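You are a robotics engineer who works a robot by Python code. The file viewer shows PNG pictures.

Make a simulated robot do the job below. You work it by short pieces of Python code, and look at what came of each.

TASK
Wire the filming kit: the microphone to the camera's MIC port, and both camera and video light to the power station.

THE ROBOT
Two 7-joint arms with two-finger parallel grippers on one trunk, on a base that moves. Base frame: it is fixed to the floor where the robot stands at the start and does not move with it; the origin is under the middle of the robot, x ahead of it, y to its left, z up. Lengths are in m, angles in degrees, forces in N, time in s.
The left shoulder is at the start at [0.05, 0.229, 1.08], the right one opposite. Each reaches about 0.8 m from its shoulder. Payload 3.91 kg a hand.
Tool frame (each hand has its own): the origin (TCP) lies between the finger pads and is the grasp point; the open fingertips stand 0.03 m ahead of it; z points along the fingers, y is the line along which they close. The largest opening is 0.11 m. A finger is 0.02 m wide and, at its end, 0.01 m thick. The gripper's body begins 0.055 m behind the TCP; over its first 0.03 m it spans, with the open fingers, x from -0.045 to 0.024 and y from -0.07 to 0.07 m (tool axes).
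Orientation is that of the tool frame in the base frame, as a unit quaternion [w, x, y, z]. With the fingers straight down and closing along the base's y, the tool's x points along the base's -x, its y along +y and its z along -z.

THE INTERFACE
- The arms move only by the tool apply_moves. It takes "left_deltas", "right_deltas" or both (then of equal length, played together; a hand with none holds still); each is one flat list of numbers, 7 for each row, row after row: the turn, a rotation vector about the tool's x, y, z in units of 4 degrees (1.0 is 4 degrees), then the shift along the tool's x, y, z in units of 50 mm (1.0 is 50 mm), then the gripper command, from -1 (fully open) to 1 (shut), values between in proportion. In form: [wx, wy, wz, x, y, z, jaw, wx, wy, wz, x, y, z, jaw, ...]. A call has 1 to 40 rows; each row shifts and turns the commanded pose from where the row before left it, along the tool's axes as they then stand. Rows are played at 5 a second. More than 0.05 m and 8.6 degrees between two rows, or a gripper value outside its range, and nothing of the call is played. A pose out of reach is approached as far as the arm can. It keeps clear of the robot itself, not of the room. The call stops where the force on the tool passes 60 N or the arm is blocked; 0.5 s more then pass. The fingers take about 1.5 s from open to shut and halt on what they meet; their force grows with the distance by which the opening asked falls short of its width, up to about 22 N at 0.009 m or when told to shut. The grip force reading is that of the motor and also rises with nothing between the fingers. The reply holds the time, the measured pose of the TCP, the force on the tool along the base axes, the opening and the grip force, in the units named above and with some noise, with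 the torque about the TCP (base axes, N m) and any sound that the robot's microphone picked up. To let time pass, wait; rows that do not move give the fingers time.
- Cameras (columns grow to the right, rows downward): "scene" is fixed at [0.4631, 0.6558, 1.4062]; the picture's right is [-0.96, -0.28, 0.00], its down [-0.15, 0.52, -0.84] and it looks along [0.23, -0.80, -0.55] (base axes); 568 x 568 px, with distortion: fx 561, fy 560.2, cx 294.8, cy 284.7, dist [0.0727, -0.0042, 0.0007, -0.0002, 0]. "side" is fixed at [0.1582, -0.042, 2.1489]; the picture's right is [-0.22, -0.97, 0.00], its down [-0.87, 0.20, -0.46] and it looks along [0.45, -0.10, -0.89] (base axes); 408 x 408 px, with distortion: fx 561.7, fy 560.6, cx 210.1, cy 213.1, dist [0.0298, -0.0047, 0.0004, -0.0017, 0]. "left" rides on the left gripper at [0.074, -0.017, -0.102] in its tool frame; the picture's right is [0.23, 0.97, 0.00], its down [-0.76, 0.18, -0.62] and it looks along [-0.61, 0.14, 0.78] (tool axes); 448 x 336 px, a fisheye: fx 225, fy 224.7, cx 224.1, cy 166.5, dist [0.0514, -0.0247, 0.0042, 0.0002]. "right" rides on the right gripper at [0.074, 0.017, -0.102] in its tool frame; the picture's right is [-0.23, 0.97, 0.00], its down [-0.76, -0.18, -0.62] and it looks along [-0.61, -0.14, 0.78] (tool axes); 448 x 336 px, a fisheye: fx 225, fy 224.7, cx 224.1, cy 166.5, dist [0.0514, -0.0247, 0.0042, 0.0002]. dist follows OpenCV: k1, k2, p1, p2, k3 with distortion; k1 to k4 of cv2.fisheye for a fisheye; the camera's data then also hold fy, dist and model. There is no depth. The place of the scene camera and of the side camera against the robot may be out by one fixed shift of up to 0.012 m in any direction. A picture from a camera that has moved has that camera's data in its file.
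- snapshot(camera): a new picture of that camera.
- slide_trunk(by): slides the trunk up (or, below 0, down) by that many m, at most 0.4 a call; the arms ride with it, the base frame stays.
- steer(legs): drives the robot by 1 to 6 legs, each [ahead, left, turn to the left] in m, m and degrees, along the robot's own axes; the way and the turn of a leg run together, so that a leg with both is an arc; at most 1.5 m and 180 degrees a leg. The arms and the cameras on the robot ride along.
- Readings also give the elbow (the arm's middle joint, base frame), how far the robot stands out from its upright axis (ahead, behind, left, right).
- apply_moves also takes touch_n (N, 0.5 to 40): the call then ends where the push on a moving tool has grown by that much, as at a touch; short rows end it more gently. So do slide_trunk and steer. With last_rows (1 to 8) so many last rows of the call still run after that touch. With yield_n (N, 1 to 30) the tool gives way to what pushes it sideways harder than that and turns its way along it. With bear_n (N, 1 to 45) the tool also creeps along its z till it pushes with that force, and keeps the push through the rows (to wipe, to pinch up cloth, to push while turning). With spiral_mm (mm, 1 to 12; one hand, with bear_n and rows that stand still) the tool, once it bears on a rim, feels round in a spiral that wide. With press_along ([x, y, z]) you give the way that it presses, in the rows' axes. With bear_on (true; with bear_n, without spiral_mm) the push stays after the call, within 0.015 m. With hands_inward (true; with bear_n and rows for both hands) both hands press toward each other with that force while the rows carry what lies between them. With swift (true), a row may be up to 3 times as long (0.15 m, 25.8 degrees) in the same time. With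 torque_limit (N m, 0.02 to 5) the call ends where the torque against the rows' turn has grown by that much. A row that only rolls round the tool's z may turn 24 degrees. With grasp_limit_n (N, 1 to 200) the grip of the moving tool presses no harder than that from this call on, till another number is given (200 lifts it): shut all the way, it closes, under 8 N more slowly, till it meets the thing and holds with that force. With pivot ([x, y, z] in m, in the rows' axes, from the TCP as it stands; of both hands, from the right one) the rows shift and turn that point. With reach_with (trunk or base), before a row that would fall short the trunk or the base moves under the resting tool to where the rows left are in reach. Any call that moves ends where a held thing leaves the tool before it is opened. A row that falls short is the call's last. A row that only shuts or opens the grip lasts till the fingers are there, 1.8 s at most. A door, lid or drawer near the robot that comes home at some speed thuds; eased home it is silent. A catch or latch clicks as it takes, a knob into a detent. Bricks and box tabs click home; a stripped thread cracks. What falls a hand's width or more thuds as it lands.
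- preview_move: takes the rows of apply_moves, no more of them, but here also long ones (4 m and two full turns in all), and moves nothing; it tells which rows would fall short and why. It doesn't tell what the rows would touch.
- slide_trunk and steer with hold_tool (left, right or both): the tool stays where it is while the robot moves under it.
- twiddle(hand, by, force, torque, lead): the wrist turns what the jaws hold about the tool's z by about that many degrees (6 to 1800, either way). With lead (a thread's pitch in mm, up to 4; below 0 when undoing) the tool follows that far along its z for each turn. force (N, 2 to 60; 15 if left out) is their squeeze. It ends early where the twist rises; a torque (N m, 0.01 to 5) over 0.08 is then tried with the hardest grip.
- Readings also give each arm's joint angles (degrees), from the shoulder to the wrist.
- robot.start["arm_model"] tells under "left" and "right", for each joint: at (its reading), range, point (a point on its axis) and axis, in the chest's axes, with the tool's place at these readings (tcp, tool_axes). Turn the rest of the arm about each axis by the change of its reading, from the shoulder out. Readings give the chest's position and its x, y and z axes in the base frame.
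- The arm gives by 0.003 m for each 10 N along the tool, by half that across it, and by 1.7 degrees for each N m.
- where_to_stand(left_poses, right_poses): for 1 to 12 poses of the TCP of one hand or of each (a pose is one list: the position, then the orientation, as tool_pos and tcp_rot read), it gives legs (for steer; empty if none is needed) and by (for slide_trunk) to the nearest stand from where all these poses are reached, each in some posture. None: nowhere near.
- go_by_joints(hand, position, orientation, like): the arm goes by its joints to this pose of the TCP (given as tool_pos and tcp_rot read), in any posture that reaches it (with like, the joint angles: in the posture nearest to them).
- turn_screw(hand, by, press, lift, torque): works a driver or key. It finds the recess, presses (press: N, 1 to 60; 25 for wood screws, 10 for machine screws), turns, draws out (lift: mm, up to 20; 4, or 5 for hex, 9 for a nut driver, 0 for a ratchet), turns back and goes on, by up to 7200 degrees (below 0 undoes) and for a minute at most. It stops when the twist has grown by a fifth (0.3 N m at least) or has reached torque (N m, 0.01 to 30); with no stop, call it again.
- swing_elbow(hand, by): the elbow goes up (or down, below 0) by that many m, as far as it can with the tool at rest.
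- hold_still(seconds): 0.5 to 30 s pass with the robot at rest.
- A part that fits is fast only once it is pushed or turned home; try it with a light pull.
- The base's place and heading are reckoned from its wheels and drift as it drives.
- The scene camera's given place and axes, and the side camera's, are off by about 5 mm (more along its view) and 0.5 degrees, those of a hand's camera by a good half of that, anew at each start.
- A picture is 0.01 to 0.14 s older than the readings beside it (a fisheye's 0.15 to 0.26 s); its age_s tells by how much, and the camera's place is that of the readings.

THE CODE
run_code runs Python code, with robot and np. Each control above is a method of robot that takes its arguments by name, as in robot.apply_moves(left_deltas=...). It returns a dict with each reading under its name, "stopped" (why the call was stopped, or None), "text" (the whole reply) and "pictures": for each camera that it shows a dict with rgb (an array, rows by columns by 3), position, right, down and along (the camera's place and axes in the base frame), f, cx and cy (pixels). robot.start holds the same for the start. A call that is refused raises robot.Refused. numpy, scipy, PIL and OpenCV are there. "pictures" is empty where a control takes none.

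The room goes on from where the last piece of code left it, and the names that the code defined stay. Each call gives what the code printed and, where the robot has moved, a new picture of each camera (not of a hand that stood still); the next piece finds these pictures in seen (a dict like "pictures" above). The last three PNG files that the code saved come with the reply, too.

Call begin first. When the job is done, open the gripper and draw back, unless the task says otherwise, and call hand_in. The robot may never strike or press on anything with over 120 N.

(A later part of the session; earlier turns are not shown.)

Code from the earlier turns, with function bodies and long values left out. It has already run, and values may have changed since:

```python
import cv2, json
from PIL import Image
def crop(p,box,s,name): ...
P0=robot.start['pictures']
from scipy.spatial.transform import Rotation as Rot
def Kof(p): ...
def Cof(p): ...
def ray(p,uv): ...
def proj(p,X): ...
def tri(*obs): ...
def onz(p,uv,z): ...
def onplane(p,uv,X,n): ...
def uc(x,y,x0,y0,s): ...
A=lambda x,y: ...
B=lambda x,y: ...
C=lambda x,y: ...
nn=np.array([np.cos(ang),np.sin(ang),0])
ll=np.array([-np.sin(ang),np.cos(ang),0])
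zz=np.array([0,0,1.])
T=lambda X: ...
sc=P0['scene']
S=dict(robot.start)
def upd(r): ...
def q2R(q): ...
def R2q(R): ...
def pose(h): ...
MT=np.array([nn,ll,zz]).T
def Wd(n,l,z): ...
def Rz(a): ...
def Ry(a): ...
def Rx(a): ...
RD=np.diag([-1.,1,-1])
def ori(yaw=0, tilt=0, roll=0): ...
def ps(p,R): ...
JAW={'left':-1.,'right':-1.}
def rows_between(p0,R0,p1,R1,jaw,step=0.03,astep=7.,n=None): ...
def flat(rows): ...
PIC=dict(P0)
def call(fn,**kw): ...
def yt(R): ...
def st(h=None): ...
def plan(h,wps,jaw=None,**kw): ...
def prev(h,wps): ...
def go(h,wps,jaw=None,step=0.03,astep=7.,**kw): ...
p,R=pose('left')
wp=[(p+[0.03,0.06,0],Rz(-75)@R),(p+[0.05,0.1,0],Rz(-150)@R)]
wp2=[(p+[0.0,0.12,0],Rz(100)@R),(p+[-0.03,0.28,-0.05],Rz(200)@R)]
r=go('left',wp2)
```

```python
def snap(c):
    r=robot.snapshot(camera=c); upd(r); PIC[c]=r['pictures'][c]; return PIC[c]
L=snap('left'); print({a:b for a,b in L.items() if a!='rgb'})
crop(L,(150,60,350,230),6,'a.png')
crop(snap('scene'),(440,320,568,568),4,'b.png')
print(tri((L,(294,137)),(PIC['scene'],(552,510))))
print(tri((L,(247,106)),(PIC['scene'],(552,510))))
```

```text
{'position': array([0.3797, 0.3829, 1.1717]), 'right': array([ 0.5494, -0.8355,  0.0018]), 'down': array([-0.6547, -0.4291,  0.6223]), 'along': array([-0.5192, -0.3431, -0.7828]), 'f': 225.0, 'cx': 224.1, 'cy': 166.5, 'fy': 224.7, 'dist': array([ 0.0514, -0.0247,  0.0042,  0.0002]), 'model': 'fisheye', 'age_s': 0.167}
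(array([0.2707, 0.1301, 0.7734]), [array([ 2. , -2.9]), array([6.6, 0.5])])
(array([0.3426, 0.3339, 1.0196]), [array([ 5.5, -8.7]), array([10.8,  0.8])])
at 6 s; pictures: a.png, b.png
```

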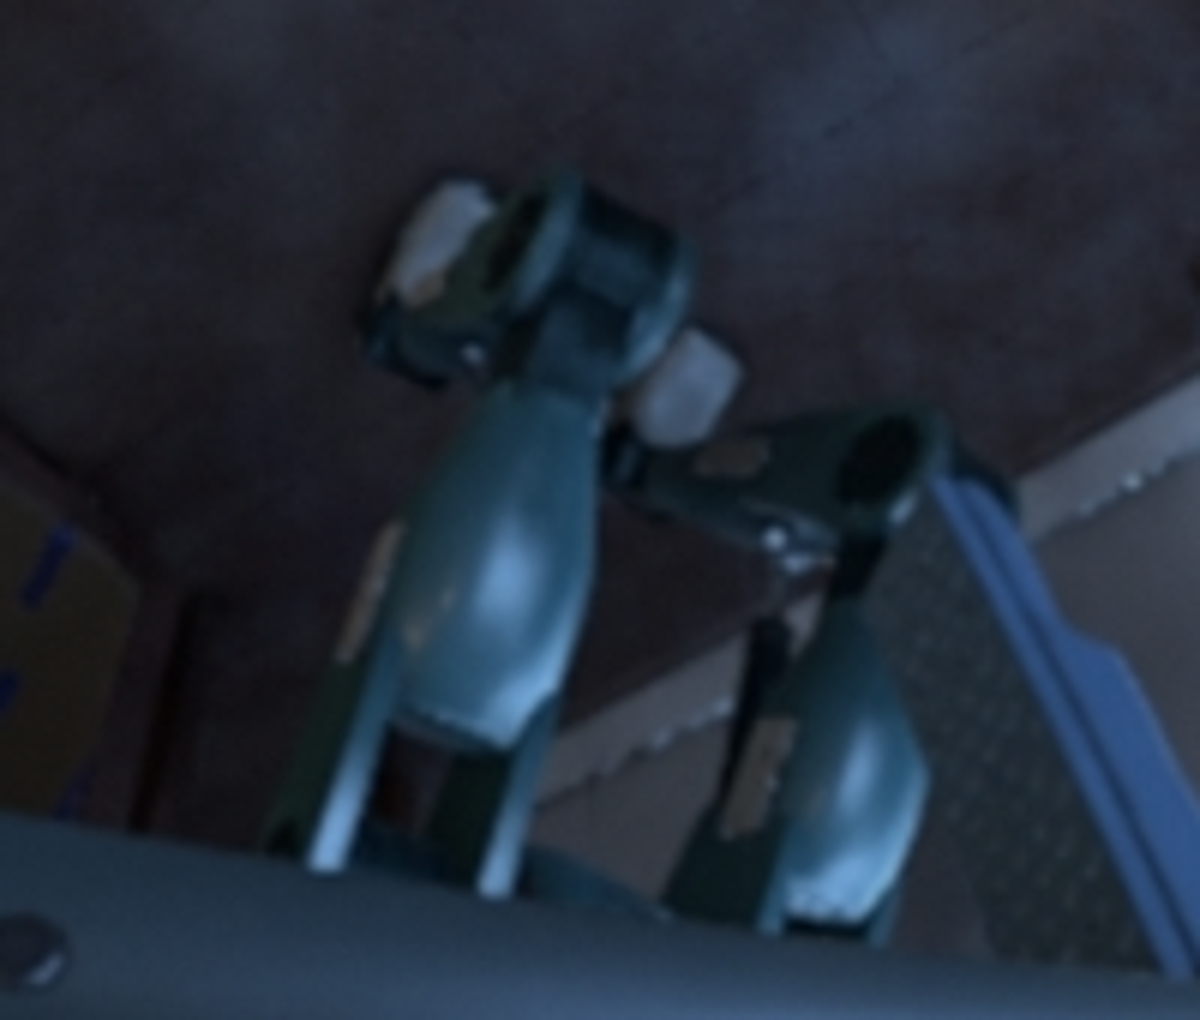

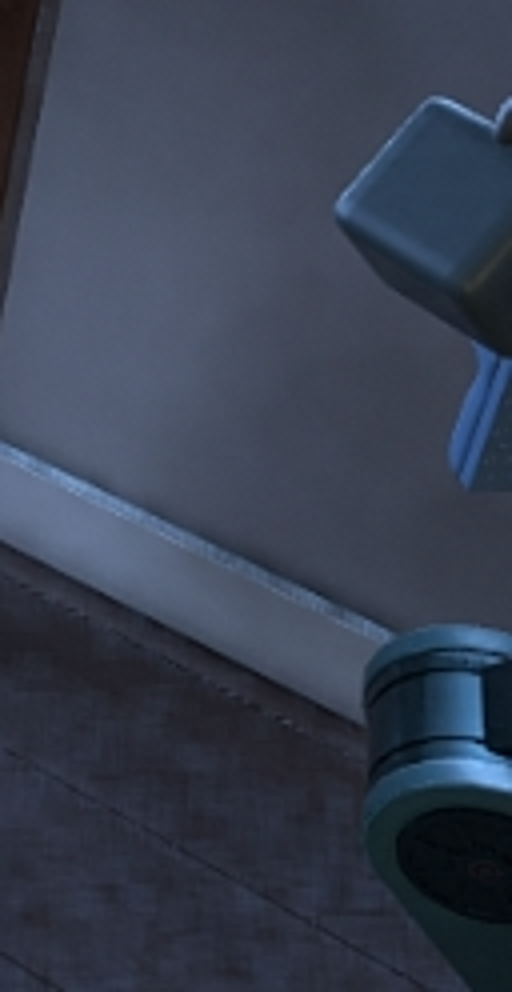

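```python
from scipy.optimize import least_squares
AM=robot.start['arm_model']
def fk(h,q):
    m=AM[h];R=np.eye(3);t=np.zeros(3);pts=[]
    for i in range(7):
        a=np.array(m['axis'][i]);a=a/np.linalg.norm(a);c=np.array(m['point'][i]);pts.append(R@c+t)
        Ri=Rot.from_rotvec(a*np.radians(q[i]-m['at'][i])).as_matrix()
        t=t+R@(c-Ri@c);R=R@Ri
    return R@np.array(m['tcp'])+t,R@np.array(m['tool_axes']).T,np.array(pts)
def chest(): return np.array(S['chest position']),np.array(S['chest axes']).T
for h in ['left','right']:
    p,R,pts=fk(h,S[h+'_joint angles']);c,Rc=chest();print(Rc@p+c,pose(h)[0],Rc@pts[3]+c,S[h+'_elbow'],np.degrees(Rot.from_matrix((Rc@R).T@pose(h)[1]).magnitude()))
def ik_all(h,p,R,ch=None,n=30,seed=0):
    c,Rc=ch or chest();pc=Rc.T@(p-c);Rr=Rc.T@R;rg=np.array(AM[h]['range']);rs=np.random.RandomState(seed);out=[]
    def f(q):
        a,b,_=fk(h,q);return np.r_[(a-pc)*100,Rot.from_matrix(b.T@Rr).as_rotvec()*20]
    for i in range(n):
        q0=rs.uniform(rg[:,0]*.8+rg[:,1]*.2,rg[:,0]*.2+rg[:,1]*.8)
        s=least_squares(f,q0,bounds=(rg[:,0],rg[:,1]),max_nfev=40)
        if s.cost<1e-3:
            out.append((s.x,T(Rc@fk(h,s.x)[2][3]+c),np.minimum(s.x-rg[:,0],rg[:,1]-s.x).min()))
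    return sorted(out,key=lambda o:-o[2])
ch=(Wd(.29,.08,1.08),MT)
for nm,h,p,R in [('LDC','right',Wd(.87,-.293,.835),ori(0,20)),('DC','right',Wd(.87,-.118,.835),ori(0,20)),('OUT','left',Wd(.87,.418,.835),ori(0,20)),('red','left',Wd(.62,.42,.79),ori(130,20)),('white','left',Wd(.6,.2,.79),ori(175,15))]:
    print(nm)
    for o in ik_all(h,p,R,ch,n=14)[:6]: print('  ',o[0].round(0),o[1].round(2),round(o[2]))
```

```text
[0.3168 0.3421 1.0687] [0.3174 0.3432 1.0705] [0.1093 0.5274 1.1435] [0.1093, 0.5253, 1.1447] 0.1600634648334234
[ 0.3765 -0.2367  1.1163] [ 0.377  -0.2361  1.1166] [ 0.1402 -0.4227  1.3062] [0.1385, -0.4233, 1.3073] 0.026538920772241625
LDC
   [ 77.  56. -83.  81.  75. -67.  26.] [ 0.52 -0.4   1.04] 48
   [ 70.  56. -73.  81.  71. -71.  25.] [ 0.52 -0.39  1.02] 44
   [ 49.  46. -36.  81.  53. -86.  17.] [ 0.52 -0.36  0.95] 29
   [  72.   56.  -75.   81. -108.   70. -155.] [ 0.52 -0.39  1.03] 17
   [  72.   56.  -75.   81. -108.   70. -155.] [ 0.52 -0.39  1.03] 17
   [  40.   25.   -3.   81.   25. -100.   -1.] [ 0.54 -0.28  0.88] 15
DC
   [  66.   36.  -67.   87. -124.   83. -135.] [ 0.58 -0.32  0.98] 32
   [ 61.  34. -59.  87.  52. -87.  43.] [ 0.58 -0.31  0.96] 28
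   [ 47.  22. -33.  87.  33. -99.  30.] [ 0.57 -0.26  0.9 ] 16
   [ 47.  21. -32.  87.  31. -99.  28.] [ 0.56 -0.25  0.89] 16
   [  46.   21.  -31.   87.   30. -100.   28.] [ 0.56 -0.25  0.89] 15
   [  43.   14.  -22.   87.   22. -103.   21.] [ 0.56 -0.22  0.87] 12
OUT
   [ 77.  54. -83.  83.  73. -68.  32.] [0.53 0.55 1.04] 47
   [ 61.  50. -57.  83.  62. -79.  27.] [0.53 0.54 0.99] 36
   [ 53.  46. -44.  83.  55. -85.  24.] [0.53 0.52 0.96] 30
   [  62.   51.  -60.   83. -117.   78. -152.] [0.53 0.54 0.99] 20
   [ 43.  33. -20.  83.  38. -96.  13.] [0.53 0.47 0.9 ] 19
   [ 41.  27. -12.  83.  30. -99.   8.] [0.54 0.45 0.88] 16
red
   [  37.   63.  -50.  119. -114.  112.   -3.] [0.44 0.58 0.96] 3
   [ 116.   57. -145.  119.  -91.   74.    5.] [0.51 0.56 1.14] 2
white
   [  80.   38. -100.  119.  -90.   83.   75.] [0.59 0.48 1.03] 25
   [  83.   38. -103.  119.  -89.   81.   75.] [0.59 0.48 1.04] 25
   [ 76.  39. -96. 119. -92.  86.  75.] [0.59 0.49 1.02] 25
   [  68.   39.  -86.  119.   84.  -93. -105.] [0.58 0.49 0.98] 22
   [ 67.  39. -86. 119. -96.  93.  75.] [0.58 0.49 0.98] 22
   [  55.   37.  -72.  119. -102.  103.   73.] [0.56 0.48 0.94] 12
at 6 s; pictures: none, as the robot has not moved
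```

```python
p,R=pose('left')
wp=[(np.array([.38,.26,1.08]),Rz(100)@RD),(np.array([.42,.2,1.08]),Rz(10)@RD)]
print(prev('left',wp)); go('left',wp); st()
def base():
    x,y,hd=S['robot x, y, heading'];return T(np.array([x,y,0]))[:2],hd+19.5
def drive(n,l,hd=0,**kw):
    x,y,h0=S['robot x, y, heading'];d=Wd(n,l,0)-[x,y,0];d=Rz(-h0)@d
    dh=hd-19.5-h0;legs=[[float(d[0]),float(d[1]),0.]]
    if abs(dh)>0.7: legs.append([0,0,float(dh)])
    r=call('steer',legs=legs,**kw);print('base',base(),S['stands out']);return r
drive(0.05,0.14,0);st()
```

```text
every row is in reach
left T [0.3285 0.3269 1.0772] yaw/tilt/roll [29.4 -0.1  0. ] F [-0.5  1.  -1.3] w 0.1098 gf 0.0 q [119.1, 45.7, -92.8, 101.9, -66.0, 103.4, -111.6] elb [0.093 0.496 1.191]
right T [ 0.4341 -0.0964  1.1168] yaw/tilt/roll [19.5 -0.   0. ] F [-1.3 -0.5 -0.2] w 0.11 gf 0.1 q [-18.1, 139.1, 40.1, 106.4, -42.6, 87.3, -139.3] elb [ 0.27  -0.351  1.305]
base (array([0.042, 0.144]), -0.3000000000000007) [0.466, 0.295, 0.5, 0.497]
left T [0.4674 0.34   1.0782] yaw/tilt/roll [ 9.7 -0.   0.1] F [ 0.9 -0.1  0. ] w 0.1098 gf 0.0 q [119.1, 45.8, -92.8, 102.0, -66.0, 103.3, -111.4] elb [0.304 0.578 1.19 ]
right T [ 0.4226 -0.095   1.1167] yaw/tilt/roll [-0.4 -0.   0. ] F [ 0.3 -0.8 -0.4] w 0.11 gf 0.0 q [-18.1, 139.1, 40.1, 106.5, -42.6, 87.3, -139.3] elb [ 0.187 -0.282  1.306]
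at 16 s; pictures: scene, right, left, side
```

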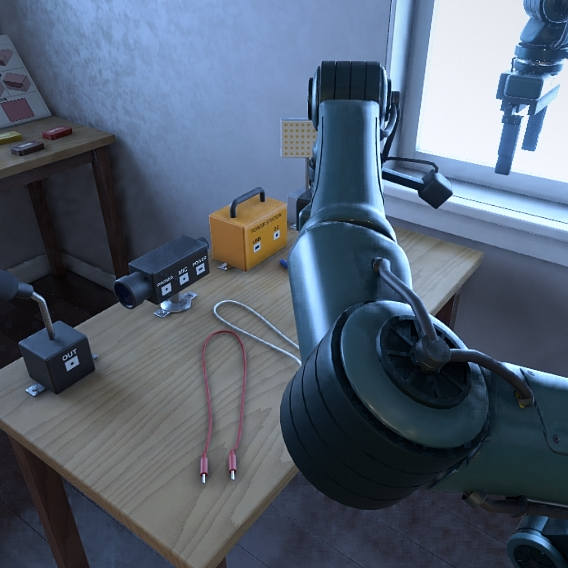

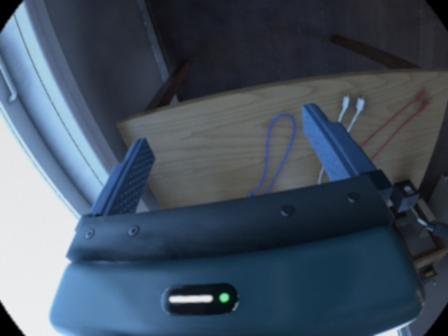

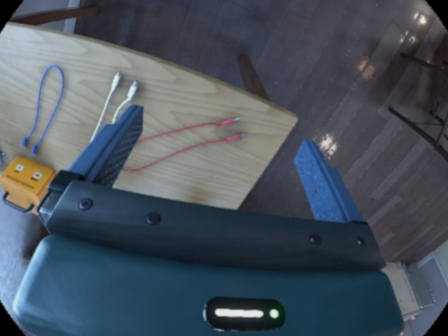

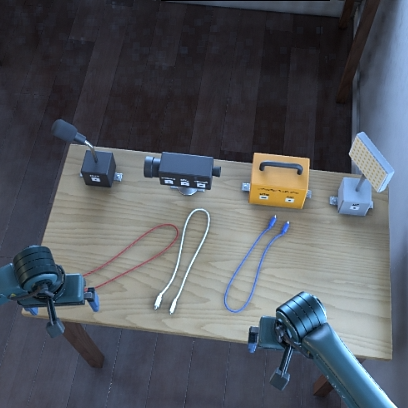

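```python
r=drive(0.30,0.14,0,touch_n=10);print(r['text']);st()
```

```text
base (array([0.3071, 0.1351]), -0.6000000000000014) [0.466, 0.295, 0.5, 0.497]
t: 21.1
left_tool_pos: [0.7994, 0.0702, 1.0788]
left_tcp_rot: [-0.001, 0.087, 0.996, 0.001]
left_wrist_force: [-0.2, -0.9, -0.9]
left_torque: [0.0, 0.0, 0.03]
left_grip_width: 0.1098
left_gripper_force: 0.0
left_joint angles: [119.1, 45.8, -92.8, 102.0, -65.9, 103.3, -111.4]
left_elbow: [0.724, 0.3541, 1.194]
right_tool_pos: [0.6095, -0.3235, 1.1165]
right_tcp_rot: [0.0, 0.175, 0.985, 0.0]
right_wrist_force: [1.0, -0.4, -0.3]
right_torque: [0.0, 0.01, 0.03]
right_grip_width: 0.11
right_gripper_force: 0.1
right_joint angles: [-18.1, 139.1, 40.1, 106.4, -42.6, 87.3, -139.3]
right_elbow: [0.3249, -0.4191, 1.3048]
trunk travel left (down, up): [-0.3, 0.203]
robot x, y, heading: [0.3346, 0.0248, -20.1]
stands out: [0.466, 0.295, 0.5, 0.497]
chest position: [0.3371, 0.0257, 1.0791]
chest axes: [[0.9391, -0.3436, -0.0004], [0.3436, 0.9391, 0.0], [0.0003, -0.0001, 1.0]]
left T [0.7301 0.333  1.0788] yaw/tilt/roll [ 9.5 -0.1  0.1] F [ 0.1 -0.9 -0.9] w 0.1098 gf 0.0 q [119.1, 45.8, -92.8, 102.0, -65.9, 103.3, -111.4] elb [0.564 0.575 1.194]
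right T [ 0.6825 -0.1015  1.1165] yaw/tilt/roll [-0.6 -0.   0. ] F [ 1.1 -0.  -0.3] w 0.11 gf 0.1 q [-18.1, 139.1, 40.1, 106.4, -42.6, 87.3, -139.3] elb [ 0.446 -0.287  1.305]
at 21 s; pictures: scene, right, left, side
```

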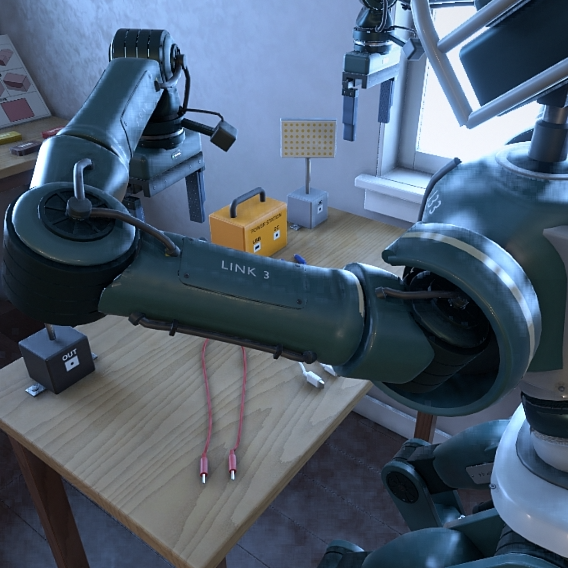

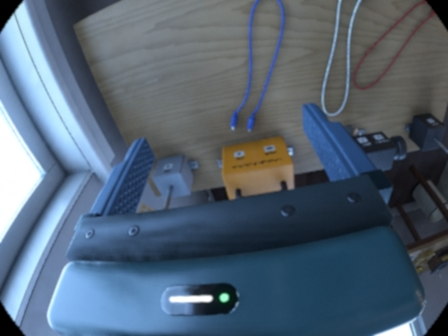

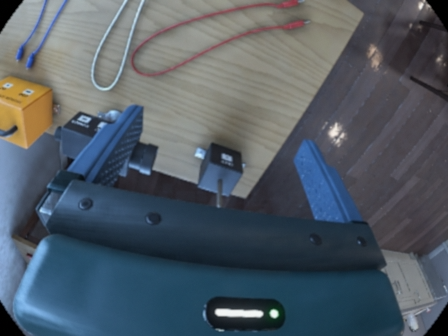

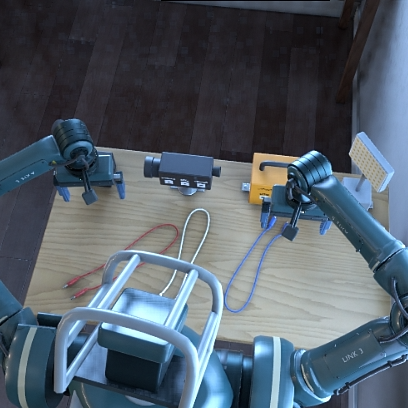

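```python
import pickle,copy
LOG=[]
def shot(h,tag=''):
    p=snap(h); p=dict(p); p['tcp'],p['R']=pose(h); p['hand']=h; p['tag']=tag; p['w']=S[h+'_grip_width']; LOG.append(p); return p
def vview(p,X,span=0.06,size=600,up=None,name=None,gamma=1.0):
    X=np.array(X,float);o=np.array(p['position']);a=X-o;d=np.linalg.norm(a);a/=d
    up=-np.array(p['down']) if (up is None and p['model']!='fisheye') else (np.array(p['down']) if up is None else np.array(up,float))
    r=np.cross(a,up);r/=np.linalg.norm(r);dn=np.cross(a,r)
    g=(np.arange(size)-(size-1)/2)*span/size;U,V=np.meshgrid(g,g)
    P=X+U[...,None]*r+V[...,None]*dn
    uv=proj(p,P.reshape(-1,3)).reshape(size,size,2).astype(np.float32)
    im=cv2.remap(p['rgb'],uv[...,0],uv[...,1],cv2.INTER_CUBIC)
    if gamma!=1: im=(255*(im/255.)**gamma).astype(np.uint8)
    v=dict(rgb=im,position=o,right=r,down=dn,along=a,f=d*size/span,fy=d*size/span,cx=(size-1)/2,cy=(size-1)/2,dist=np.zeros(5),model='radial',uv=uv,src=p)
    if name: Image.fromarray(im).save(name)
    return v
wp=[(Wd(.74,-.10,.98),ori(0,10)),(Wd(.80,-.09,.86),ori(0,20))]
print(prev('right',wp)); go('right',wp); st('right')
a=shot('right'); vview(a,Wd(.88,-.09,.79),.2,900,name='a.png');
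```

```text
every row is in reach
right T [ 0.8018 -0.0911  0.8607] yaw/tilt/roll [-0.  19.9 -0.1] F [0.8 0.4 0. ] w 0.11 gf 0.1 q [-55.7, 141.6, 36.7, 110.1, -94.1, 44.7, -112.6] elb [ 0.57  -0.277  1.206]
at 24 s; pictures: scene, right, side, a.png
```

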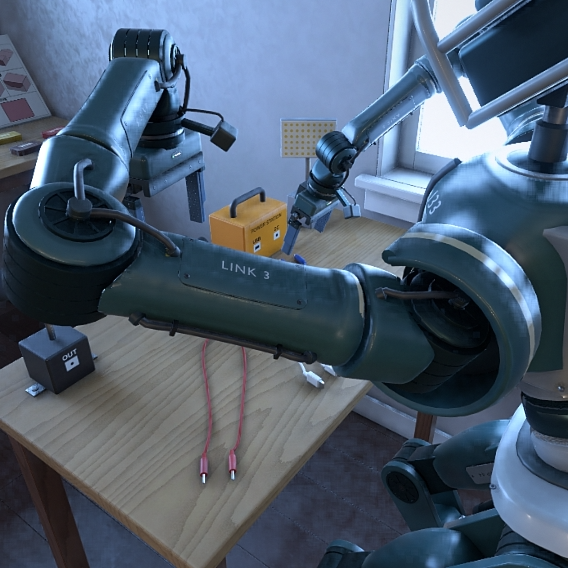

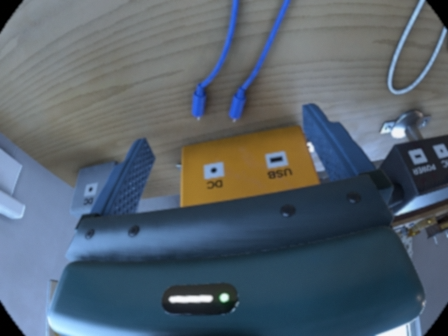

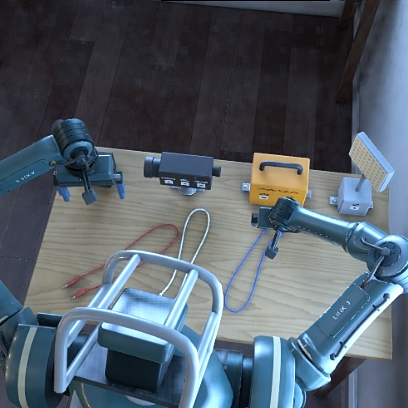

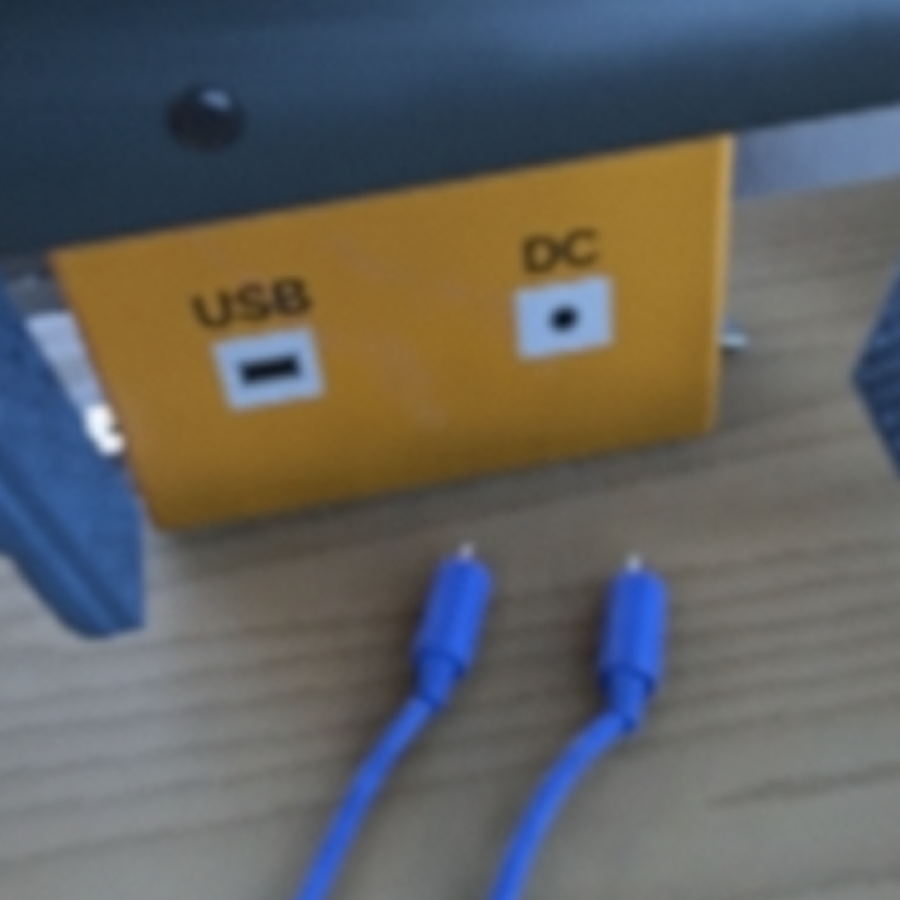

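```python
views=[((.84,-.08,.84),(0,35)),((.82,-.14,.84),(25,25)),((.82,-.03,.85),(-30,25)),((.83,-.09,.90),(0,0)),((.80,-.17,.85),(-25,25)),((.80,-.06,.87),(30,35)),((.78,0.03,.87),(0,30))]
print(prev('right',[(Wd(*a),ori(*b)) for a,b in views]))
```

```text
right hand would fall short: row 6, 7, 15 (row 6: joint 1, 2 at its end (1 is at the shoulder); short by 0.026 m and 12.0 degrees; another posture of the arm reaches the last pose; with reach_with the robot looks for a place from which the rows are in reach)
at 24 s; pictures: scene, side
```

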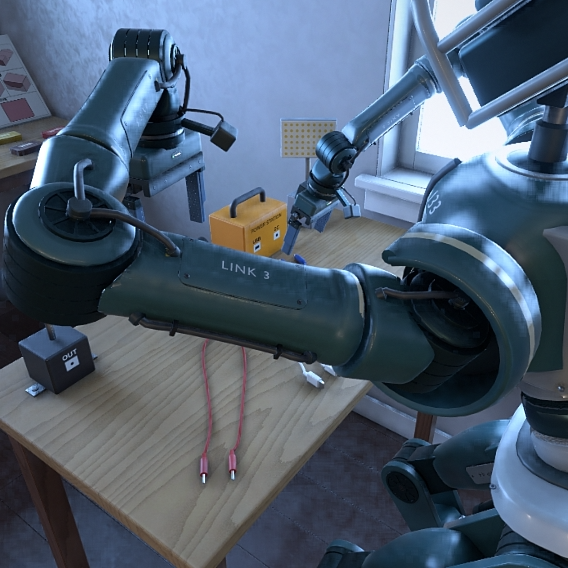

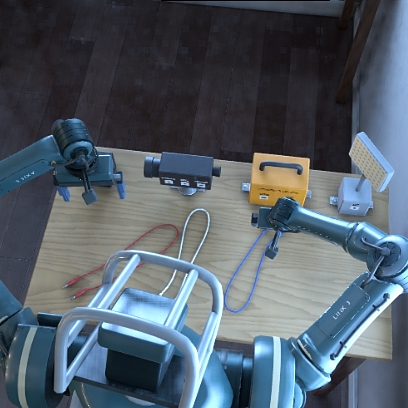

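```python
go('right',[(Wd(.74,-.08,1.02),ori(0,10))])
drive(0.10,0.135,0); drive(0.10,0.32,0)
call('slide_trunk',by=0.08); st()
c,Rc=chest();print(T(c))
tg={'right':(Wd(.55,0.10,1.05),ori(0,15)),'left':(Wd(.55,0.54,1.05),ori(0,15))}
for h in tg:
    for o in ik_all(h,*tg[h],n=14)[:5]: print(h,o[0].round(0),o[1].round(2),round(o[2]))
```

```text
base (array([0.0999, 0.1373]), -1.0) [0.466, 0.295, 0.5, 0.504]
base (array([0.0989, 0.3191]), 0.10000000000000142) [0.466, 0.295, 0.5, 0.504]
left T [0.5169 0.5197 1.1572] yaw/tilt/roll [10.2 -0.2  0.1] F [ 0.5  0.1 -0.1] w 0.1098 gf 0.1 q [119.0, 45.8, -92.8, 102.0, -66.0, 103.3, -111.3] elb [0.35 0.76 1.27]
right T [0.5307 0.1079 1.0974] yaw/tilt/roll [ 0.7 10.   0.1] F [-0.1  0.2  0.2] w 0.11 gf 0.0 q [-35.4, 136.8, 46.0, 113.0, -63.8, 70.1, -127.9] elb [ 0.297 -0.11   1.347]
[0.0987 0.3206 1.1603]
right [105.  55. -94. 115.  88. -87.  61.] [ 0.34 -0.15  1.21] 28
right [ 84.  53. -69. 115.  81. -99.  59.] [ 0.35 -0.15  1.15] 16
right [  70.   48.  -51.  115.   74. -110.   57.] [ 0.36 -0.13  1.1 ] 5
right [-33. 143.  32. 115. 112. -53.  54.] [ 0.3  -0.09  1.36] 4
right [  68.   47.  -48.  115.   72. -112.   56.] [ 0.36 -0.12  1.09] 3
left [ 99.  55. -86. 115.  86. -90.  61.] [0.34 0.79 1.19] 25
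left [  68.   46.  -48.  115. -108.  112. -124.] [0.36 0.76 1.09] 3
left [  67.   46.  -47.  115.   72. -112.   56.] [0.36 0.76 1.08] 3
left [  67.   46.  -47.  115.   71. -112.   56.] [0.36 0.76 1.08] 3
left [-32. 146.  29. 115. 115. -50.  53.] [0.3  0.71 1.37] 1
at 31 s; pictures: scene, right, left, side
```

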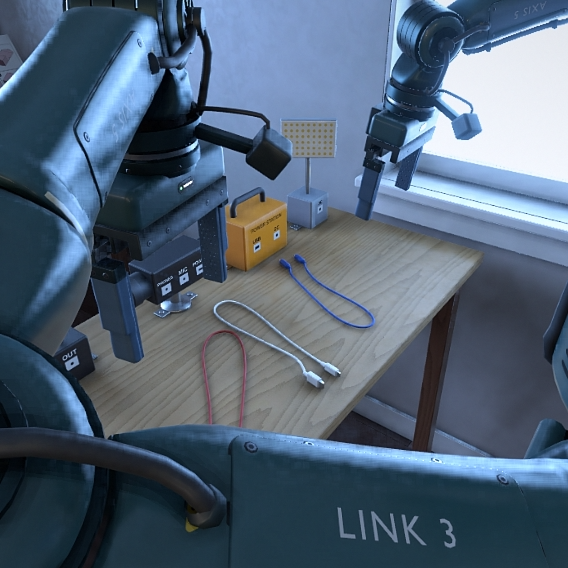

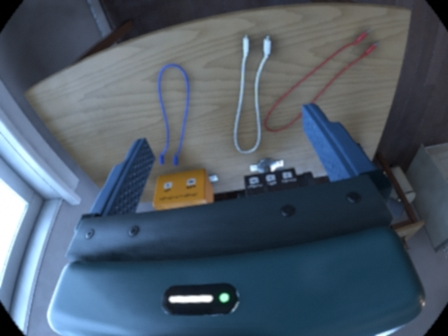

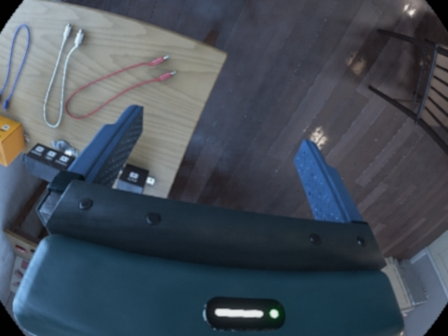

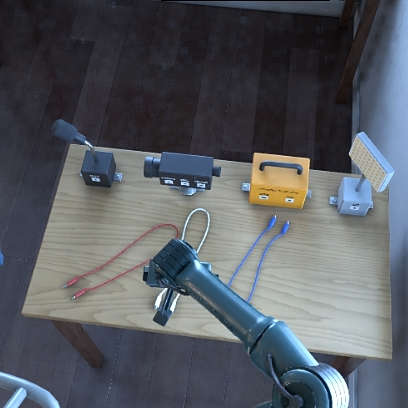

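```python
for h in ['right','left']:
    p,R=tg[h]; p=p+[0,0,.03]
    try:
        r=call('go_by_joints',hand=h,position=[float(x) for x in p],orientation=R2q(R),like=[105,55,-92,112,87,-88,58]); st(h)
    except robot.Refused as e: print('refused',e)
```

```text
right T [0.5489 0.0982 1.0798] yaw/tilt/roll [-0.1 15.3 -0. ] F [ 0.3 -0.1 -0.3] w 0.11 gf 0.1 q [103.0, 54.3, -85.9, 113.9, 89.8, -92.7, 59.7] elb [ 0.339 -0.148  1.207]
left T [0.5494 0.5404 1.0803] yaw/tilt/roll [-0.  14.9 -0.1] F [-1.2 -0.3  0.3] w 0.1098 gf 0.0 q [104.2, 54.1, -87.4, 113.7, 90.4, -91.8, 59.5] elb [0.338 0.791 1.21 ]
at 42 s; pictures: scene, right, left, side
```

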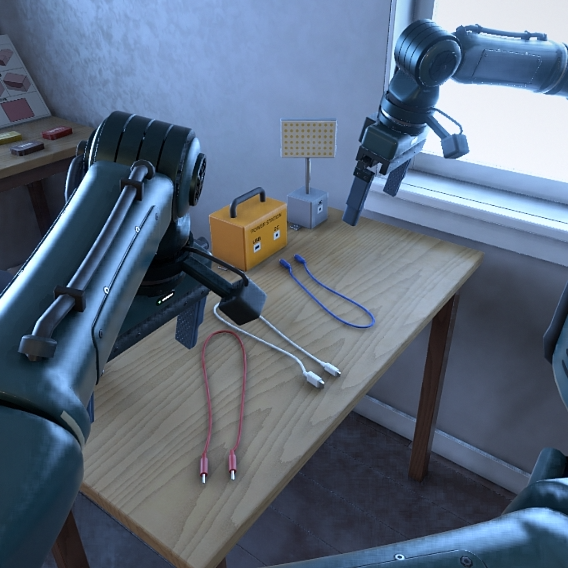

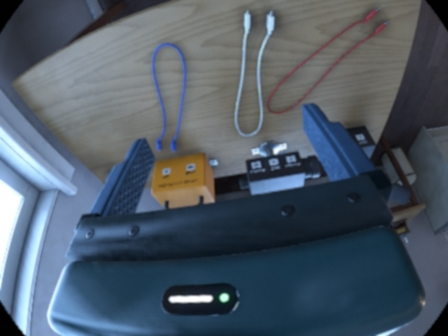

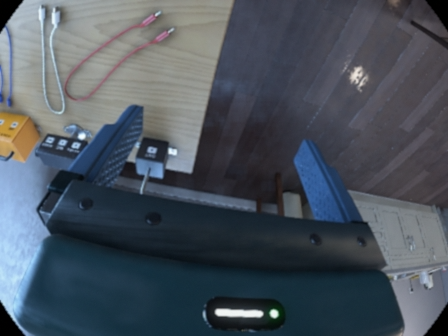

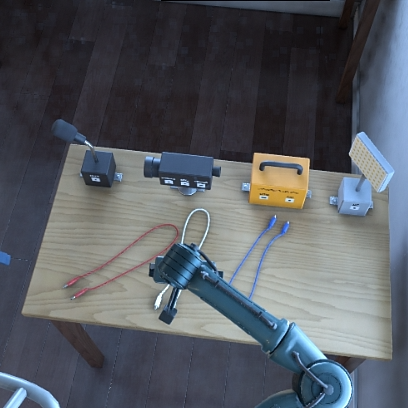

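```python
wp=[(Wd(.56,.17,.9),ori(10,25)),(Wd(.575,.18,.812),ori(10,35))]
print(prev('right',wp)); go('right',wp); st('right')
a=shot('right','white'); vview(a,Wd(.59,.18,.765),.12,900,name='a.png');
```

```text
every row is in reach
right T [0.5728 0.1822 0.8127] yaw/tilt/roll [10.1 34.8  0. ] F [-0.4  0.3  0.7] w 0.11 gf 0.0 q [69.9, 42.3, -103.6, 110.7, 28.8, -59.8, 80.1] elb [ 0.375 -0.104  1.074]
at 45 s; pictures: scene, right, side, a.png
```

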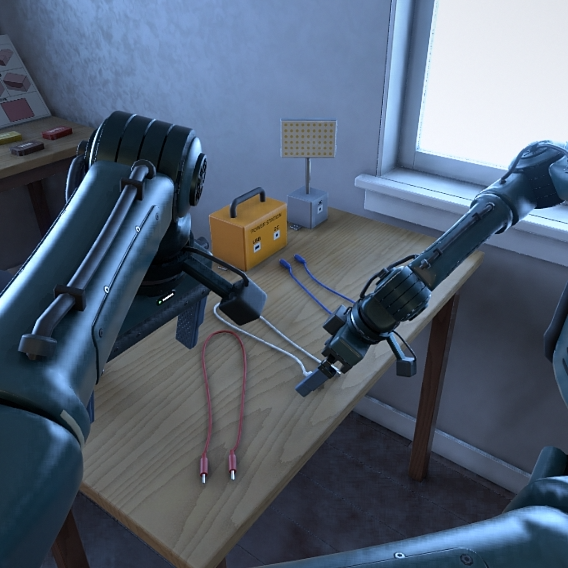

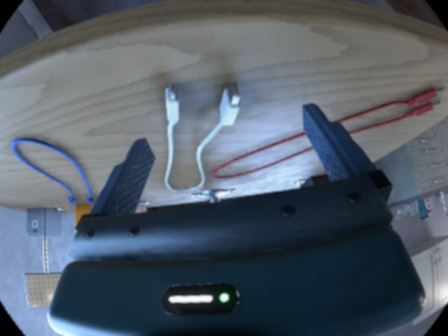

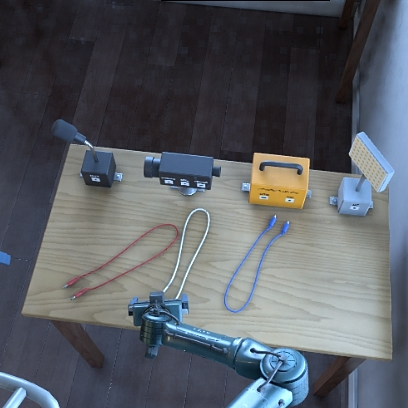

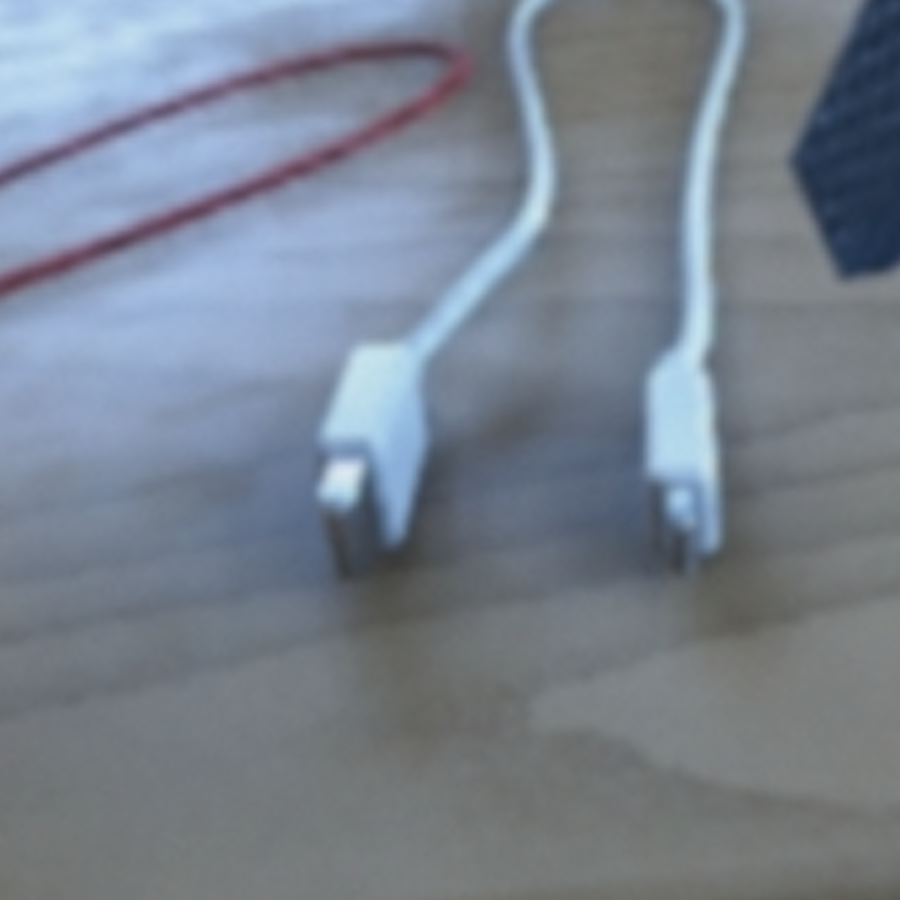

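```python
CAM={'right':np.array([.074,.017,-.102]),'left':np.array([.074,-.017,-.102])}
def camat(h,c,R): return (c-R@CAM[h],R)
for a in LOG[-1:]:
    print([T(onz(a,uv,0.772)) for uv in [(235,101),(171,97)]])
tp,R=camat('right',Wd(.50,.195,.808),ori(5,58));print(T(tp))
wp=[(Wd(.58,.185,.84),ori(5,58)),(tp,R)]
print(prev('right',wp)); go('right',wp,touch_n=4); st('right')
a=shot('right','white'); vview(a,Wd(.58,.18,.77),.09,900,name='a.png',gamma=.8);
```

```text
[array([0.5767, 0.1931, 0.772 ]), array([0.5632, 0.154 , 0.772 ])]
[0.6267 0.189  0.8167]
every row is in reach
right T [0.6282 0.1881 0.8149] yaw/tilt/roll [ 4.9 58.   0.2] F [ 0.3  0.3 -0.1] w 0.11 gf 0.0 q [61.9, 38.2, -101.8, 103.3, -4.5, -60.9, 98.7] elb [ 0.374 -0.084  1.035]
at 49 s; pictures: scene, right, side, a.png
```

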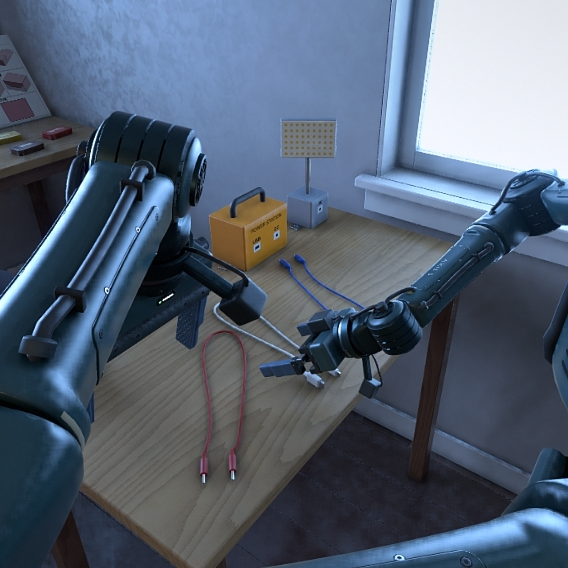

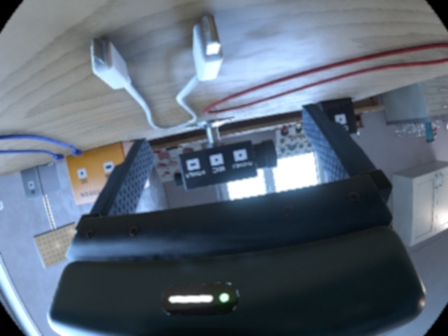

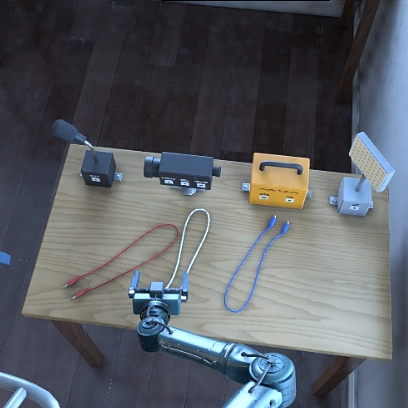

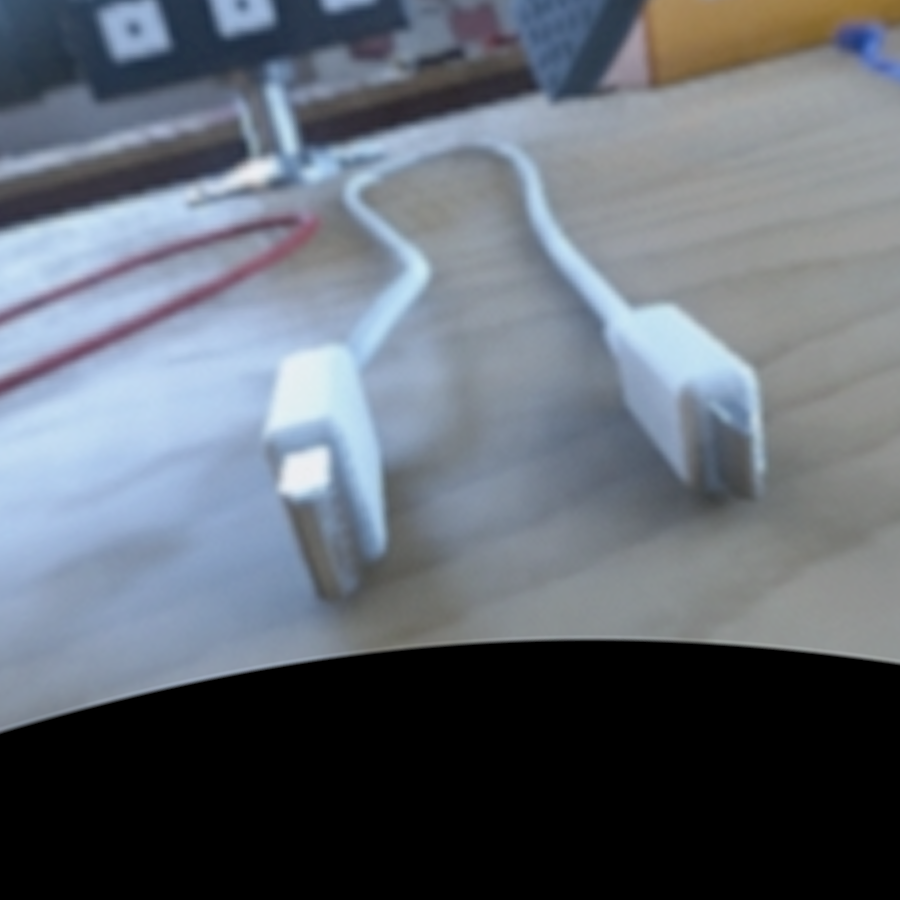

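```python
go('right',[(Wd(.60,.18,.88),ori(5,45)),(Wd(.52,.15,1.02),ori(0,20))]); st('right')
drive(0.10,0.17,0); drive(0.275,0.17,0,touch_n=10); st()
```

```text
right T [0.5201 0.1516 1.0213] yaw/tilt/roll [ 0.  20.1 -0.3] F [-0.2  0.2  0.6] w 0.11 gf 0.1 q [92.7, 50.1, -86.0, 125.6, 75.5, -89.2, 75.3] elb [ 0.364 -0.134  1.178]
base (array([0.0972, 0.1702]), -0.10000000000000142) [0.48, 0.295, 0.531, 0.514]
base (array([0.2809, 0.1703]), -0.10000000000000142) [0.48, 0.295, 0.53, 0.514]
left T [0.7323 0.3877 1.0784] yaw/tilt/roll [-0.3 15.  -0.3] F [0.4 0.6 0.2] w 0.1098 gf 0.1 q [103.0, 54.2, -87.1, 114.1, 89.6, -91.4, 59.5] elb [0.516 0.639 1.211]
right T [0.7012 0.0006 1.0206] yaw/tilt/roll [-0.1 19.9 -0.2] F [-0.3  0.8  1.1] w 0.11 gf 0.1 q [92.7, 50.0, -86.0, 125.6, 75.5, -89.2, 75.4] elb [ 0.541 -0.284  1.178]
at 58 s; pictures: scene, right, left, side
```

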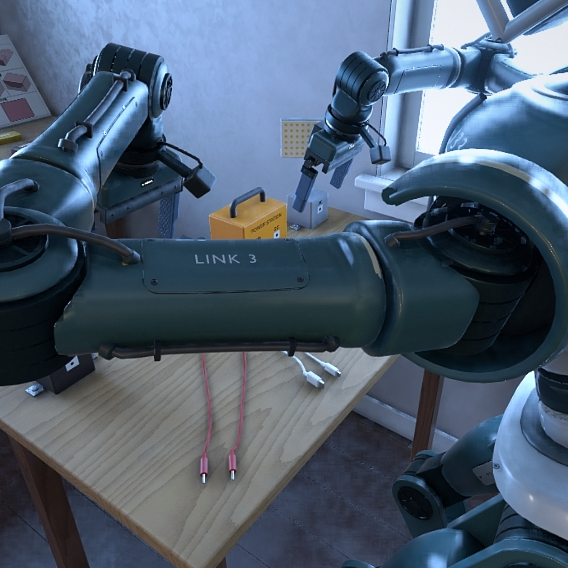

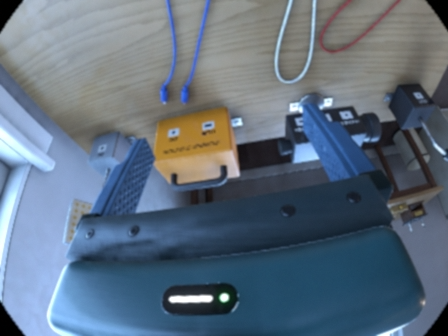

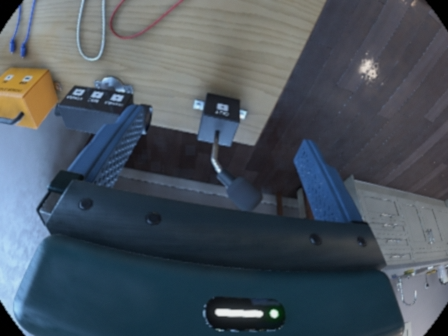

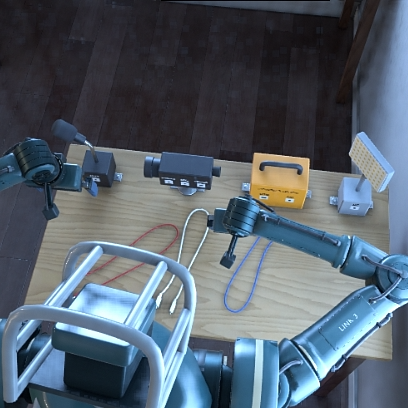

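```python
def settle(t=0.5): return call('hold_still',seconds=t)
def shot(h,tag='',wait=True):
    if wait: settle()
    p=snap(h); p=dict(p); p['tcp'],p['R']=pose(h); p['hand']=h; p['tag']=tag; p['w']=S[h+'_grip_width']; LOG.append(p); return p
views=[((.83,-.08,.85),(0,20)),((.85,-.06,.83),(0,42)),((.81,-.13,.84),(28,25)),((.81,-.02,.85),(-30,25)),((.81,-.09,.90),(0,0)),((.78,0.03,.87),(0,30)),((.83,.14,.87),(0,20)),((.82,.10,.86),(30,35)),((.83,.17,.88),(-25,15))]
t=prev('right',[(Wd(*a),ori(*b)) for a,b in views]);print(t)
CAL=[]
if t.startswith('every'):
  for a,b in views:
    r=go('right',[(Wd(*a),ori(*b))]); st('right')
    if r['stopped']: break
    CAL.append(shot('right','cal'))
def sheet(ims,cols,name):
    h,w=ims[0].shape[:2];rows=-(-len(ims)//cols);o=np.zeros((rows*h,cols*w,3),np.uint8)
    for i,m in enumerate(ims): o[i//cols*h:i//cols*h+h,i%cols*w:i%cols*w+w]=m
    Image.fromarray(o).save(name)
sheet([c['rgb'][::-1,::-1] for c in CAL],3,'a.png')
```

```text
every row is in reach
right T [ 0.8296 -0.0818  0.8499] yaw/tilt/roll [-0.1 19.9 -0.2] F [0.3 0.1 0.1] w 0.11 gf 0.1 q [74.6, 46.8, -93.3, 90.3, 63.1, -62.5, 50.9] elb [ 0.547 -0.271  1.107]
right T [ 0.8492 -0.0593  0.83  ] yaw/tilt/roll [ 0.  42.2  0.1] F [-0.2  1.1 -0.1] w 0.11 gf 0.1 q [66.1, 47.1, -92.6, 96.2, 28.6, -51.8, 73.4] elb [ 0.533 -0.272  1.066]
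right T [ 0.8108 -0.1305  0.8407] yaw/tilt/roll [28.  24.9  0.1] F [0.1 1.2 0.5] w 0.11 gf 0.1 q [78.0, 58.8, -101.0, 92.4, 78.2, -44.4, 10.0] elb [ 0.5   -0.315  1.125]
right T [ 0.8085 -0.0184  0.8494] yaw/tilt/roll [-29.9  25.    0.2] F [0.9 0.2 0.4] w 0.11 gf 0.0 q [76.5, 35.9, -97.3, 95.1, 51.9, -77.7, 97.2] elb [ 0.583 -0.225  1.099]
right T [ 0.8099 -0.0904  0.9013] yaw/tilt/roll [-0.1 -0.2  0.3] F [-0.7  0.2  0.1] w 0.11 gf 0.0 q [82.0, 43.6, -90.8, 81.4, 85.4, -82.9, 38.0] elb [ 0.561 -0.262  1.128]
right T [0.7796 0.0308 0.869 ] yaw/tilt/roll [-0.  30.3  0.2] F [0.2 1.  0. ] w 0.11 gf 0.1 q [75.8, 39.5, -96.9, 108.6, 44.0, -70.7, 79.5] elb [ 0.571 -0.241  1.093]
right T [0.8302 0.1389 0.8694] yaw/tilt/roll [-0.1 19.8 -0.5] F [-0.2 -0.1 -0.2] w 0.11 gf 0.1 q [78.3, 14.9, -93.8, 79.6, 61.0, -74.2, 69.8] elb [ 0.626 -0.122  1.098]
right T [0.8196 0.0999 0.8607] yaw/tilt/roll [30.5 34.9  0.4] F [-0.8 -0.2 -0.2] w 0.11 gf 0.1 q [75.7, 33.1, -97.7, 96.4, 50.5, -49.2, 47.6] elb [ 0.587 -0.214  1.091]
right T [0.8294 0.1712 0.8796] yaw/tilt/roll [-25.1  15.1  -0.1] F [-1.   0.3  0.1] w 0.11 gf 0.0 q [77.4, 4.5, -89.0, 66.9, 63.3, -84.8, 89.1] elb [ 0.631 -0.067  1.092]
at 77 s; pictures: scene, right, side, a.png
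```

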